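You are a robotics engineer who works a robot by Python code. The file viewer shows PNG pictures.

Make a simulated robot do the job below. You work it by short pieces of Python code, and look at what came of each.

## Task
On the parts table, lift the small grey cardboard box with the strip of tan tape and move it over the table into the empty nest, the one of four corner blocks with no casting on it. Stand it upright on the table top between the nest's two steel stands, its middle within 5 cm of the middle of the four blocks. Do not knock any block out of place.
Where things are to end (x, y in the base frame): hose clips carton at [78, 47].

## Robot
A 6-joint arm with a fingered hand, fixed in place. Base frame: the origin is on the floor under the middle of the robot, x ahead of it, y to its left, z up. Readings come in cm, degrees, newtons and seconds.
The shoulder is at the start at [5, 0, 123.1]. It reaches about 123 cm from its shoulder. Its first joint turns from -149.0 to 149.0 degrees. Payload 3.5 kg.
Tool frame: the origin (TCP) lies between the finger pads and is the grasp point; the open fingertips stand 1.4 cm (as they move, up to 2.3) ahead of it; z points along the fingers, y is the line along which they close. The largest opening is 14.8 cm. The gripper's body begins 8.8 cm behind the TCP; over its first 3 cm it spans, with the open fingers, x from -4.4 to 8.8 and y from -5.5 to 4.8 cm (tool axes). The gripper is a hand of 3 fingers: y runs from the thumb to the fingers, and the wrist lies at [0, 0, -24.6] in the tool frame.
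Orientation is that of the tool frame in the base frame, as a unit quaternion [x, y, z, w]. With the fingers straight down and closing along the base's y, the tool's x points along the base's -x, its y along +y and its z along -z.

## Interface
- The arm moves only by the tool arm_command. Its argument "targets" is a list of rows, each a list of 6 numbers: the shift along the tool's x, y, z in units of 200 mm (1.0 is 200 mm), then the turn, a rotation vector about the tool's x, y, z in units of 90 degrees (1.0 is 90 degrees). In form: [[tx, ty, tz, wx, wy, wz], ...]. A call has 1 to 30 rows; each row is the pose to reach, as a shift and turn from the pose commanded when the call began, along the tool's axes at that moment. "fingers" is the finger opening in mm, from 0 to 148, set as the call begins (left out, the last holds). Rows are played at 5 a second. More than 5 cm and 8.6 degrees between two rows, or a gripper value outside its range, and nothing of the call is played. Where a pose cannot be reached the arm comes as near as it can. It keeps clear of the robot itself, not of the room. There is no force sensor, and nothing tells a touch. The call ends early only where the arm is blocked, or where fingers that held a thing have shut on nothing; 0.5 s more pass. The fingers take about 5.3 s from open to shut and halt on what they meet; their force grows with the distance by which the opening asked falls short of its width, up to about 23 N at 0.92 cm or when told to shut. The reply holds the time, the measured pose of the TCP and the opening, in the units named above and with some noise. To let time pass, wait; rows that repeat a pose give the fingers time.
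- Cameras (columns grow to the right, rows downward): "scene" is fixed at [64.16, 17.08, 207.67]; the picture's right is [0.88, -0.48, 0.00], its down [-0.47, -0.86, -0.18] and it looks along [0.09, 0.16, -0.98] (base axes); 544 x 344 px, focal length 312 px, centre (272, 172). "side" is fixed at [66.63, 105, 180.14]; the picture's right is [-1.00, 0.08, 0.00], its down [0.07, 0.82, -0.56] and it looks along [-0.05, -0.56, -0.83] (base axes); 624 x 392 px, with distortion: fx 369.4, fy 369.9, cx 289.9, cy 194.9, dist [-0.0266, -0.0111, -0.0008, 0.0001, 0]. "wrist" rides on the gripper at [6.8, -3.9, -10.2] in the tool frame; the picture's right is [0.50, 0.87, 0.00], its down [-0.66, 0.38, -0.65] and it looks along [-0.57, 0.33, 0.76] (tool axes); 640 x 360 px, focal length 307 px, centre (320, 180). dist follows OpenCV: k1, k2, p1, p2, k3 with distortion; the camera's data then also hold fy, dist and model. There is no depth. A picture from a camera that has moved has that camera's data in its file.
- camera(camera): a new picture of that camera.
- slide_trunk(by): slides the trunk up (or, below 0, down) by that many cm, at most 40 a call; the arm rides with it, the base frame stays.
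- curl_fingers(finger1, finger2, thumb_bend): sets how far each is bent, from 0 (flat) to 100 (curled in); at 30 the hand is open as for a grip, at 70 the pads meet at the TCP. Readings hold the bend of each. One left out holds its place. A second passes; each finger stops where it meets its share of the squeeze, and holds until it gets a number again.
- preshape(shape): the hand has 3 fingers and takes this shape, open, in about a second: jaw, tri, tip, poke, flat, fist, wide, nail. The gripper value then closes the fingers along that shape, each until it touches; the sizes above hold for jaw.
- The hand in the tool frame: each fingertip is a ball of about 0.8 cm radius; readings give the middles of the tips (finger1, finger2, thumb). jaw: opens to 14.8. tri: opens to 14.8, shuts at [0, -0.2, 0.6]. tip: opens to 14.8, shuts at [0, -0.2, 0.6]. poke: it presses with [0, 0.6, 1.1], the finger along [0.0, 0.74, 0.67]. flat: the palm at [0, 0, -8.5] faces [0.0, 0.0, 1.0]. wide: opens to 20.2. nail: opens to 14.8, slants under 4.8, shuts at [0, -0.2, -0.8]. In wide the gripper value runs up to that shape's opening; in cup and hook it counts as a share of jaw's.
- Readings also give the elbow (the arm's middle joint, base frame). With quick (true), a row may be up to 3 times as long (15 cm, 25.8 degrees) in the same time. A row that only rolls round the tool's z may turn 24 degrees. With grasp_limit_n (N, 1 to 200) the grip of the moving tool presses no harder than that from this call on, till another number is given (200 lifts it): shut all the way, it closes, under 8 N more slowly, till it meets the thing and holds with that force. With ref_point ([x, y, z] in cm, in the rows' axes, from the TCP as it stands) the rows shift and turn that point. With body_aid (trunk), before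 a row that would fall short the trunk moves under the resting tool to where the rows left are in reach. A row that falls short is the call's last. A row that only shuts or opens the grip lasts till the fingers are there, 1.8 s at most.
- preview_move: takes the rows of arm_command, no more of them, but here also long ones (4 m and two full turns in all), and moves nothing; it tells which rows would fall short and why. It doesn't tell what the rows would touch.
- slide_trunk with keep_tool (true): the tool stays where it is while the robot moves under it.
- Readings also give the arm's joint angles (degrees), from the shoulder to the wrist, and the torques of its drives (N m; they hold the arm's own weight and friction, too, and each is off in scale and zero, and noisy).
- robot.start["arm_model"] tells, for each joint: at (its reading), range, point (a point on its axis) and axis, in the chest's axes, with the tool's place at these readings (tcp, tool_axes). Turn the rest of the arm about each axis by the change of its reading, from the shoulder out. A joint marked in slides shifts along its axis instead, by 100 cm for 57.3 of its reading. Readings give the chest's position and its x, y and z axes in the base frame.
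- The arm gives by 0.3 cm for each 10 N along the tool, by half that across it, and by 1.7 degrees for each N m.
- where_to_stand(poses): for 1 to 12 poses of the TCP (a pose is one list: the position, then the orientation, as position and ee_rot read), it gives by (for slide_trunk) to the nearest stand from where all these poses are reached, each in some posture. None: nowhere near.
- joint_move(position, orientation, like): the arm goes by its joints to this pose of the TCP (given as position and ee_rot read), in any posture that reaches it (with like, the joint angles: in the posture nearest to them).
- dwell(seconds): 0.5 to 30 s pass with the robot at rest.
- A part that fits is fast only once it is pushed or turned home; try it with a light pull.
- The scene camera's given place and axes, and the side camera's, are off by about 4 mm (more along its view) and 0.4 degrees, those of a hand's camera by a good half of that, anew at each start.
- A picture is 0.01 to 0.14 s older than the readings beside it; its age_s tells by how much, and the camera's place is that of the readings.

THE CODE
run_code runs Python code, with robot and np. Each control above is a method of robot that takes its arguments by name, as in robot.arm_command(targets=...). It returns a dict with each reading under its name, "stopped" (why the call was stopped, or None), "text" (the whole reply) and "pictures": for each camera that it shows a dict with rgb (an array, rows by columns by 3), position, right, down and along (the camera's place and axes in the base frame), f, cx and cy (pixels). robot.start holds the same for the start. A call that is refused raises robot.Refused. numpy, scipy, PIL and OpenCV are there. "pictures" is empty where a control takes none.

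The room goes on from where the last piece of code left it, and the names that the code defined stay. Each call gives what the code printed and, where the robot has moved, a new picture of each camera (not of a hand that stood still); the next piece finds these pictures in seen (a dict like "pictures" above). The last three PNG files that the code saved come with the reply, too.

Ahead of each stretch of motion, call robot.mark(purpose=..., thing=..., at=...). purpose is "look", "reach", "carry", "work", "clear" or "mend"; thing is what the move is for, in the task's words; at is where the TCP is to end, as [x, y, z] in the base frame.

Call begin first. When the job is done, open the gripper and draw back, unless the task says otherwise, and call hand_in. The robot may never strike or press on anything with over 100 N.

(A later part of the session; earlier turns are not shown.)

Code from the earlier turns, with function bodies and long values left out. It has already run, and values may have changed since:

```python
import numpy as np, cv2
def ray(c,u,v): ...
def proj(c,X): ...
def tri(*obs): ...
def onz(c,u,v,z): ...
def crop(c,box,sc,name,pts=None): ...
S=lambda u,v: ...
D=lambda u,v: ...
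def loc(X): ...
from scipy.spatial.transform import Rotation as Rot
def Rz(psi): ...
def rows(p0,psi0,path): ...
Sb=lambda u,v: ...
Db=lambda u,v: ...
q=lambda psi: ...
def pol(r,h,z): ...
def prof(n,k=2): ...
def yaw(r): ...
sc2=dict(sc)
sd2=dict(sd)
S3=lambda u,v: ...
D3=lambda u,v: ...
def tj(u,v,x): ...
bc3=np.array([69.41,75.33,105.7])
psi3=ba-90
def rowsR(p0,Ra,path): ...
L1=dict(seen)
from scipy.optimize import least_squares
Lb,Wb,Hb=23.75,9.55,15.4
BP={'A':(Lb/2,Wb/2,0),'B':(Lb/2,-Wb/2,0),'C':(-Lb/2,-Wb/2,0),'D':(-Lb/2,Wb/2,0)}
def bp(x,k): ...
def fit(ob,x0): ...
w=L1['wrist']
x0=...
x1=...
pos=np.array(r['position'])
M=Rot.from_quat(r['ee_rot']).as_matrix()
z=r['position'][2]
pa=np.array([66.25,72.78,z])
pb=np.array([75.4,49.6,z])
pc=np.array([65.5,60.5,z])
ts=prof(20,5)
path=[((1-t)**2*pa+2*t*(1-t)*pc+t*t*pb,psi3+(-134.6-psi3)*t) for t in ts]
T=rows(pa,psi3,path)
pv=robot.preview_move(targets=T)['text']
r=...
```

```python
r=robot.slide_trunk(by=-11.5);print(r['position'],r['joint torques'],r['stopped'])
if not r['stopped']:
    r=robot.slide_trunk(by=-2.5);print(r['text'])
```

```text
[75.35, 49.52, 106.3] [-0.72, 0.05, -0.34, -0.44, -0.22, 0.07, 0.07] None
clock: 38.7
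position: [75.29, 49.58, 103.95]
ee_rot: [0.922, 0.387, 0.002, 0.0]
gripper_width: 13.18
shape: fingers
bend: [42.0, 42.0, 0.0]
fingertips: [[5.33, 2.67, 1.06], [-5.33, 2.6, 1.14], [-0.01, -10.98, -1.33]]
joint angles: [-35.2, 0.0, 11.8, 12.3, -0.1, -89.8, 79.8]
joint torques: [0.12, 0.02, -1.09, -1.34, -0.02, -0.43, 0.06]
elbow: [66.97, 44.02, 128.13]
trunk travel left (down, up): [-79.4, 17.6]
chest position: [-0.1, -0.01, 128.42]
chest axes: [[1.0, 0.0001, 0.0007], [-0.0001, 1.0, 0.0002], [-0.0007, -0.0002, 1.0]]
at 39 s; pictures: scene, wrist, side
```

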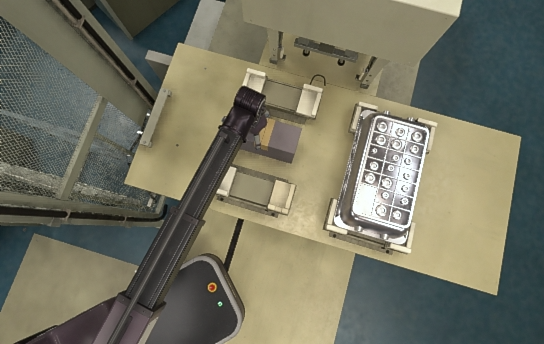

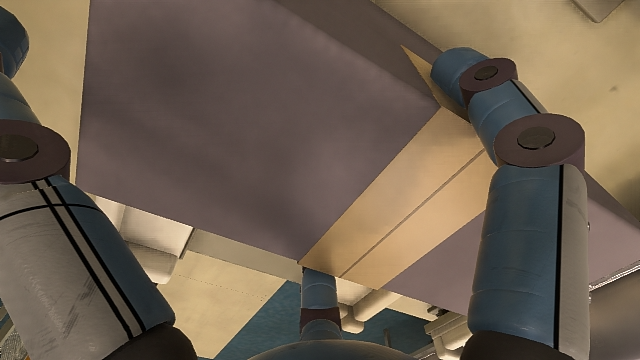

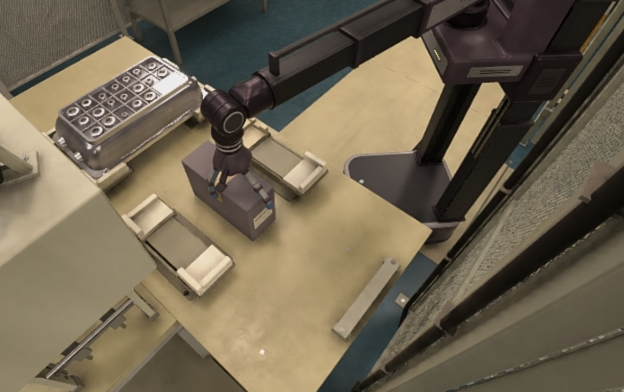

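```python
robot.mark(purpose='clear',thing='small grey cardboard box with the strip of tan tape',at=[75.3,49.6,119])
r=robot.curl_fingers(finger1=8,finger2=8);print(r['fingertips'],r['stopped'])
if min(abs(r['fingertips'][0][0]),abs(r['fingertips'][1][0]))>7:
    r=robot.slide_trunk(by=15);print(r['text'])
F={c:robot.camera(camera=c)['pictures'][c] for c in ('scene','side')}
crop(F['scene'],(195,55,335,225),8,'a.png')
crop(F['side'],(110,105,340,310),6,'b.png')
```

```text
[[9.26, 5.28, -0.78], [-9.22, 5.31, -0.76], [-0.01, -10.98, -1.33]] None
clock: 42.2
position: [75.35, 49.46, 118.69]
ee_rot: [0.923, 0.385, -0.001, -0.002]
gripper_width: 17.12
shape: fingers
bend: [8.0, 8.0, 0.0]
fingertips: [[9.26, 5.32, -0.84], [-9.22, 5.31, -0.76], [-0.01, -10.98, -1.33]]
joint angles: [-35.1, 0.0, 11.8, 12.3, 0.2, -90.0, 79.7]
joint torques: [-0.18, 0.0, -0.09, -0.15, 0.05, 0.04, 0.02]
elbow: [67.08, 43.88, 143.03]
trunk travel left (down, up): [-94.4, 2.6]
chest position: [-0.09, 0.02, 143.2]
chest axes: [[1.0, 0.0, 0.0001], [0.0, 1.0, 0.0], [-0.0001, 0.0, 1.0]]
at 42 s; pictures: scene, wrist, side, a.png, b.png
```

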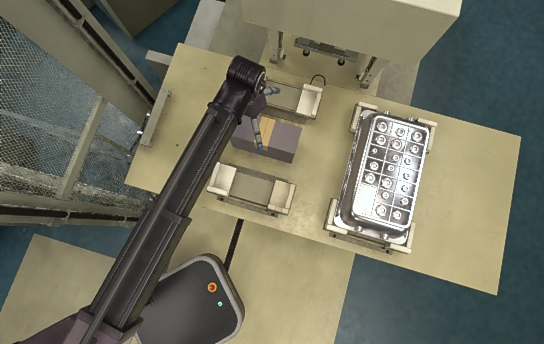

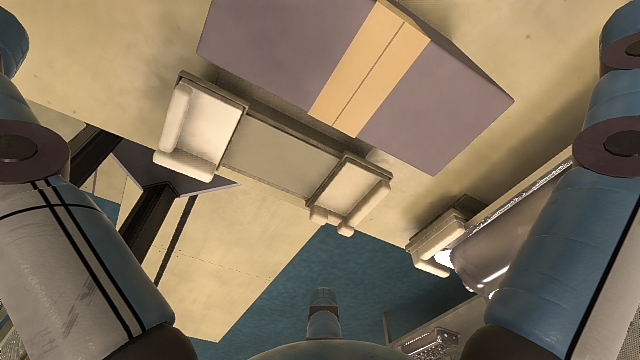

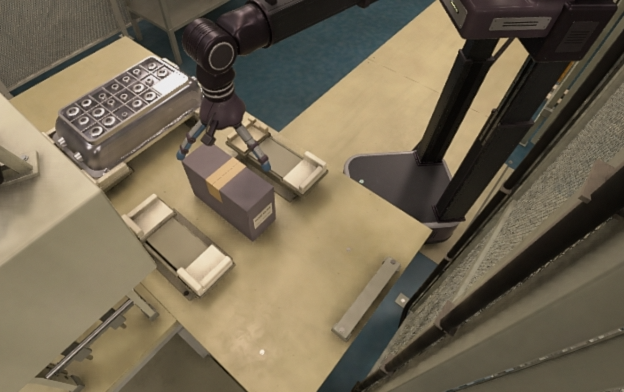

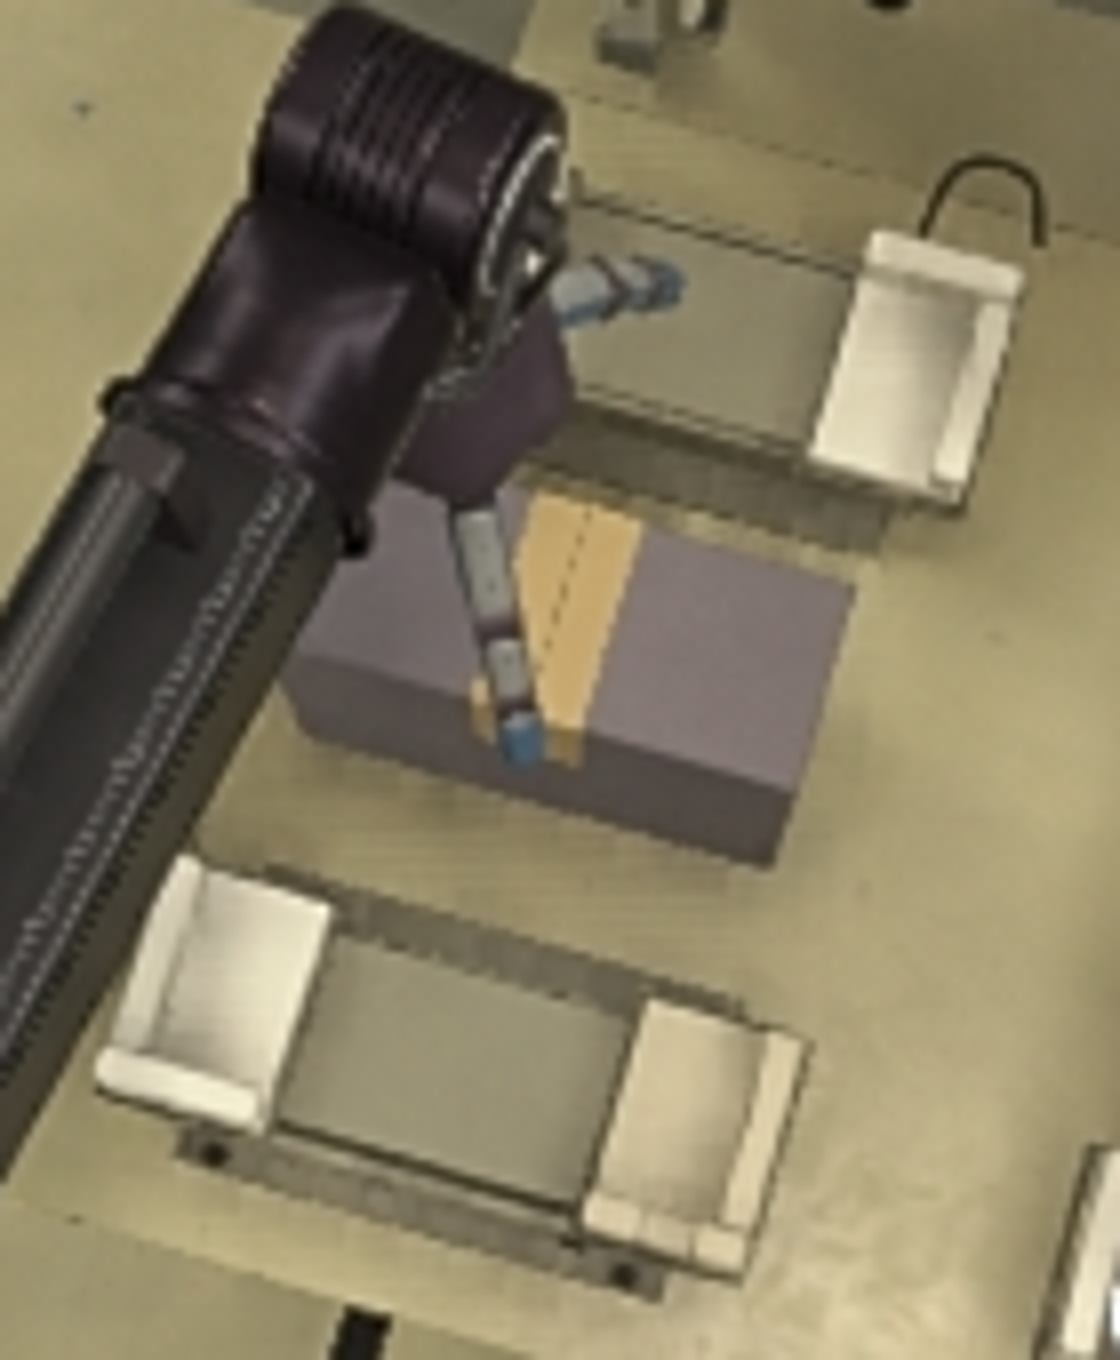

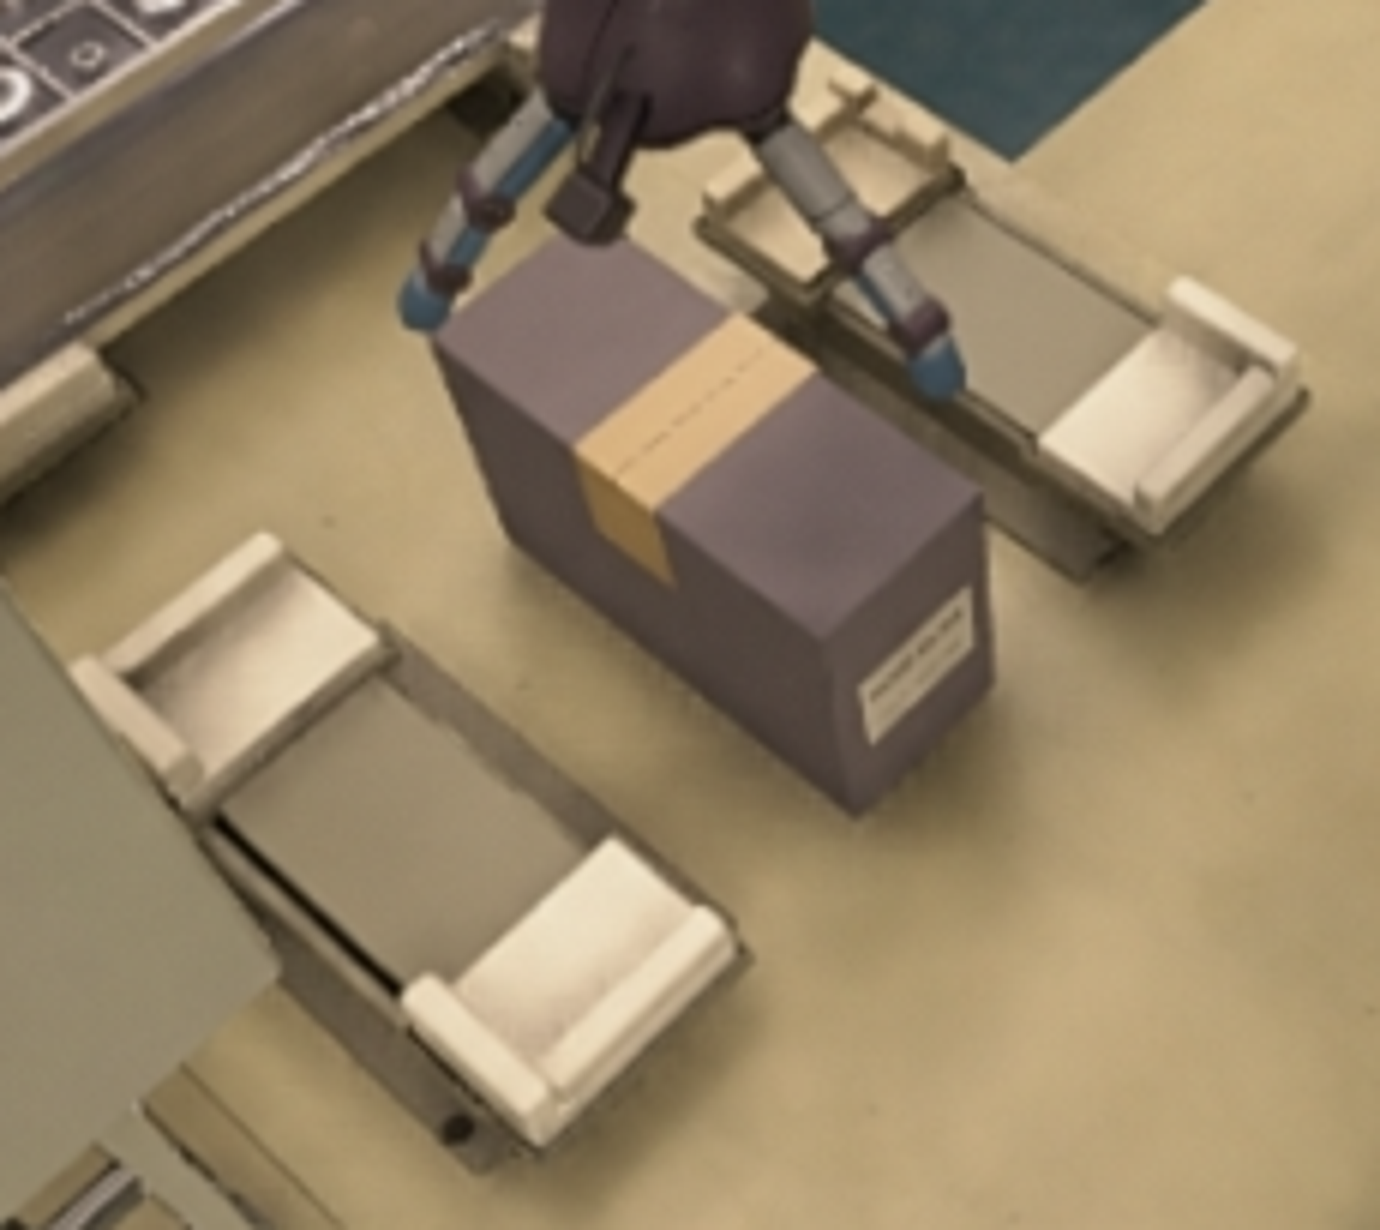

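```python
S4=lambda u,v:(sc2,195+u/8,55+v/8)
D4=lambda u,v:(sd2,110+u/6,105+v/6)
xf=fit([('A',S4(858,585)),('B',S4(793,795)),('b',S4(774,870)),('c',S4(302,733)),('A',D4(432,336)),('D',D4(824,640)),('C',D4(984,492)),('d',D4(856,820)),('c',D4(997,686)),('a',D4(508,540))],np.array([78,47,105.6,-45,0,0]))
nc=np.mean([tri(S4(*a),D4(*b))[0] for a,b in [((500,368),(612,840)),((812,457),(378,635)),((330,905),(1040,440)),((650,998),(803,278))]],0)
print('nest',nc,'off',np.linalg.norm(xf[:2]-nc[:2]),np.linalg.norm(xf[:2]-[78,47]))
```

```text
pose [ 77.55  47.06 105.74 -45.37   0.28   0.25] res [-0.1  0.3  0.3  0.2 -0.3  0.  -0.1 -0.2 -0.1  0.2 -0.   0.2  0.3 -0.1
 -0.   0.4 -0.  -0.4 -0.3 -0.2]
{'A': [89.3, 42.0, 105.7], 'B': [82.5, 35.3, 105.7], 'C': [65.8, 52.2, 105.8], 'D': [72.6, 58.9, 105.8], 'a': [89.3, 42.1, 90.3], 'b': [82.5, 35.4, 90.3], 'c': [65.8, 52.3, 90.4], 'd': [72.6, 59.0, 90.4]}
nest [78.0925 46.8225 96.215 ] off 0.5886161470954423 0.45136450997698313
at 42 s; pictures: none, as the robot has not moved
```

Request:
hand_in()

```text
Handed in.
```

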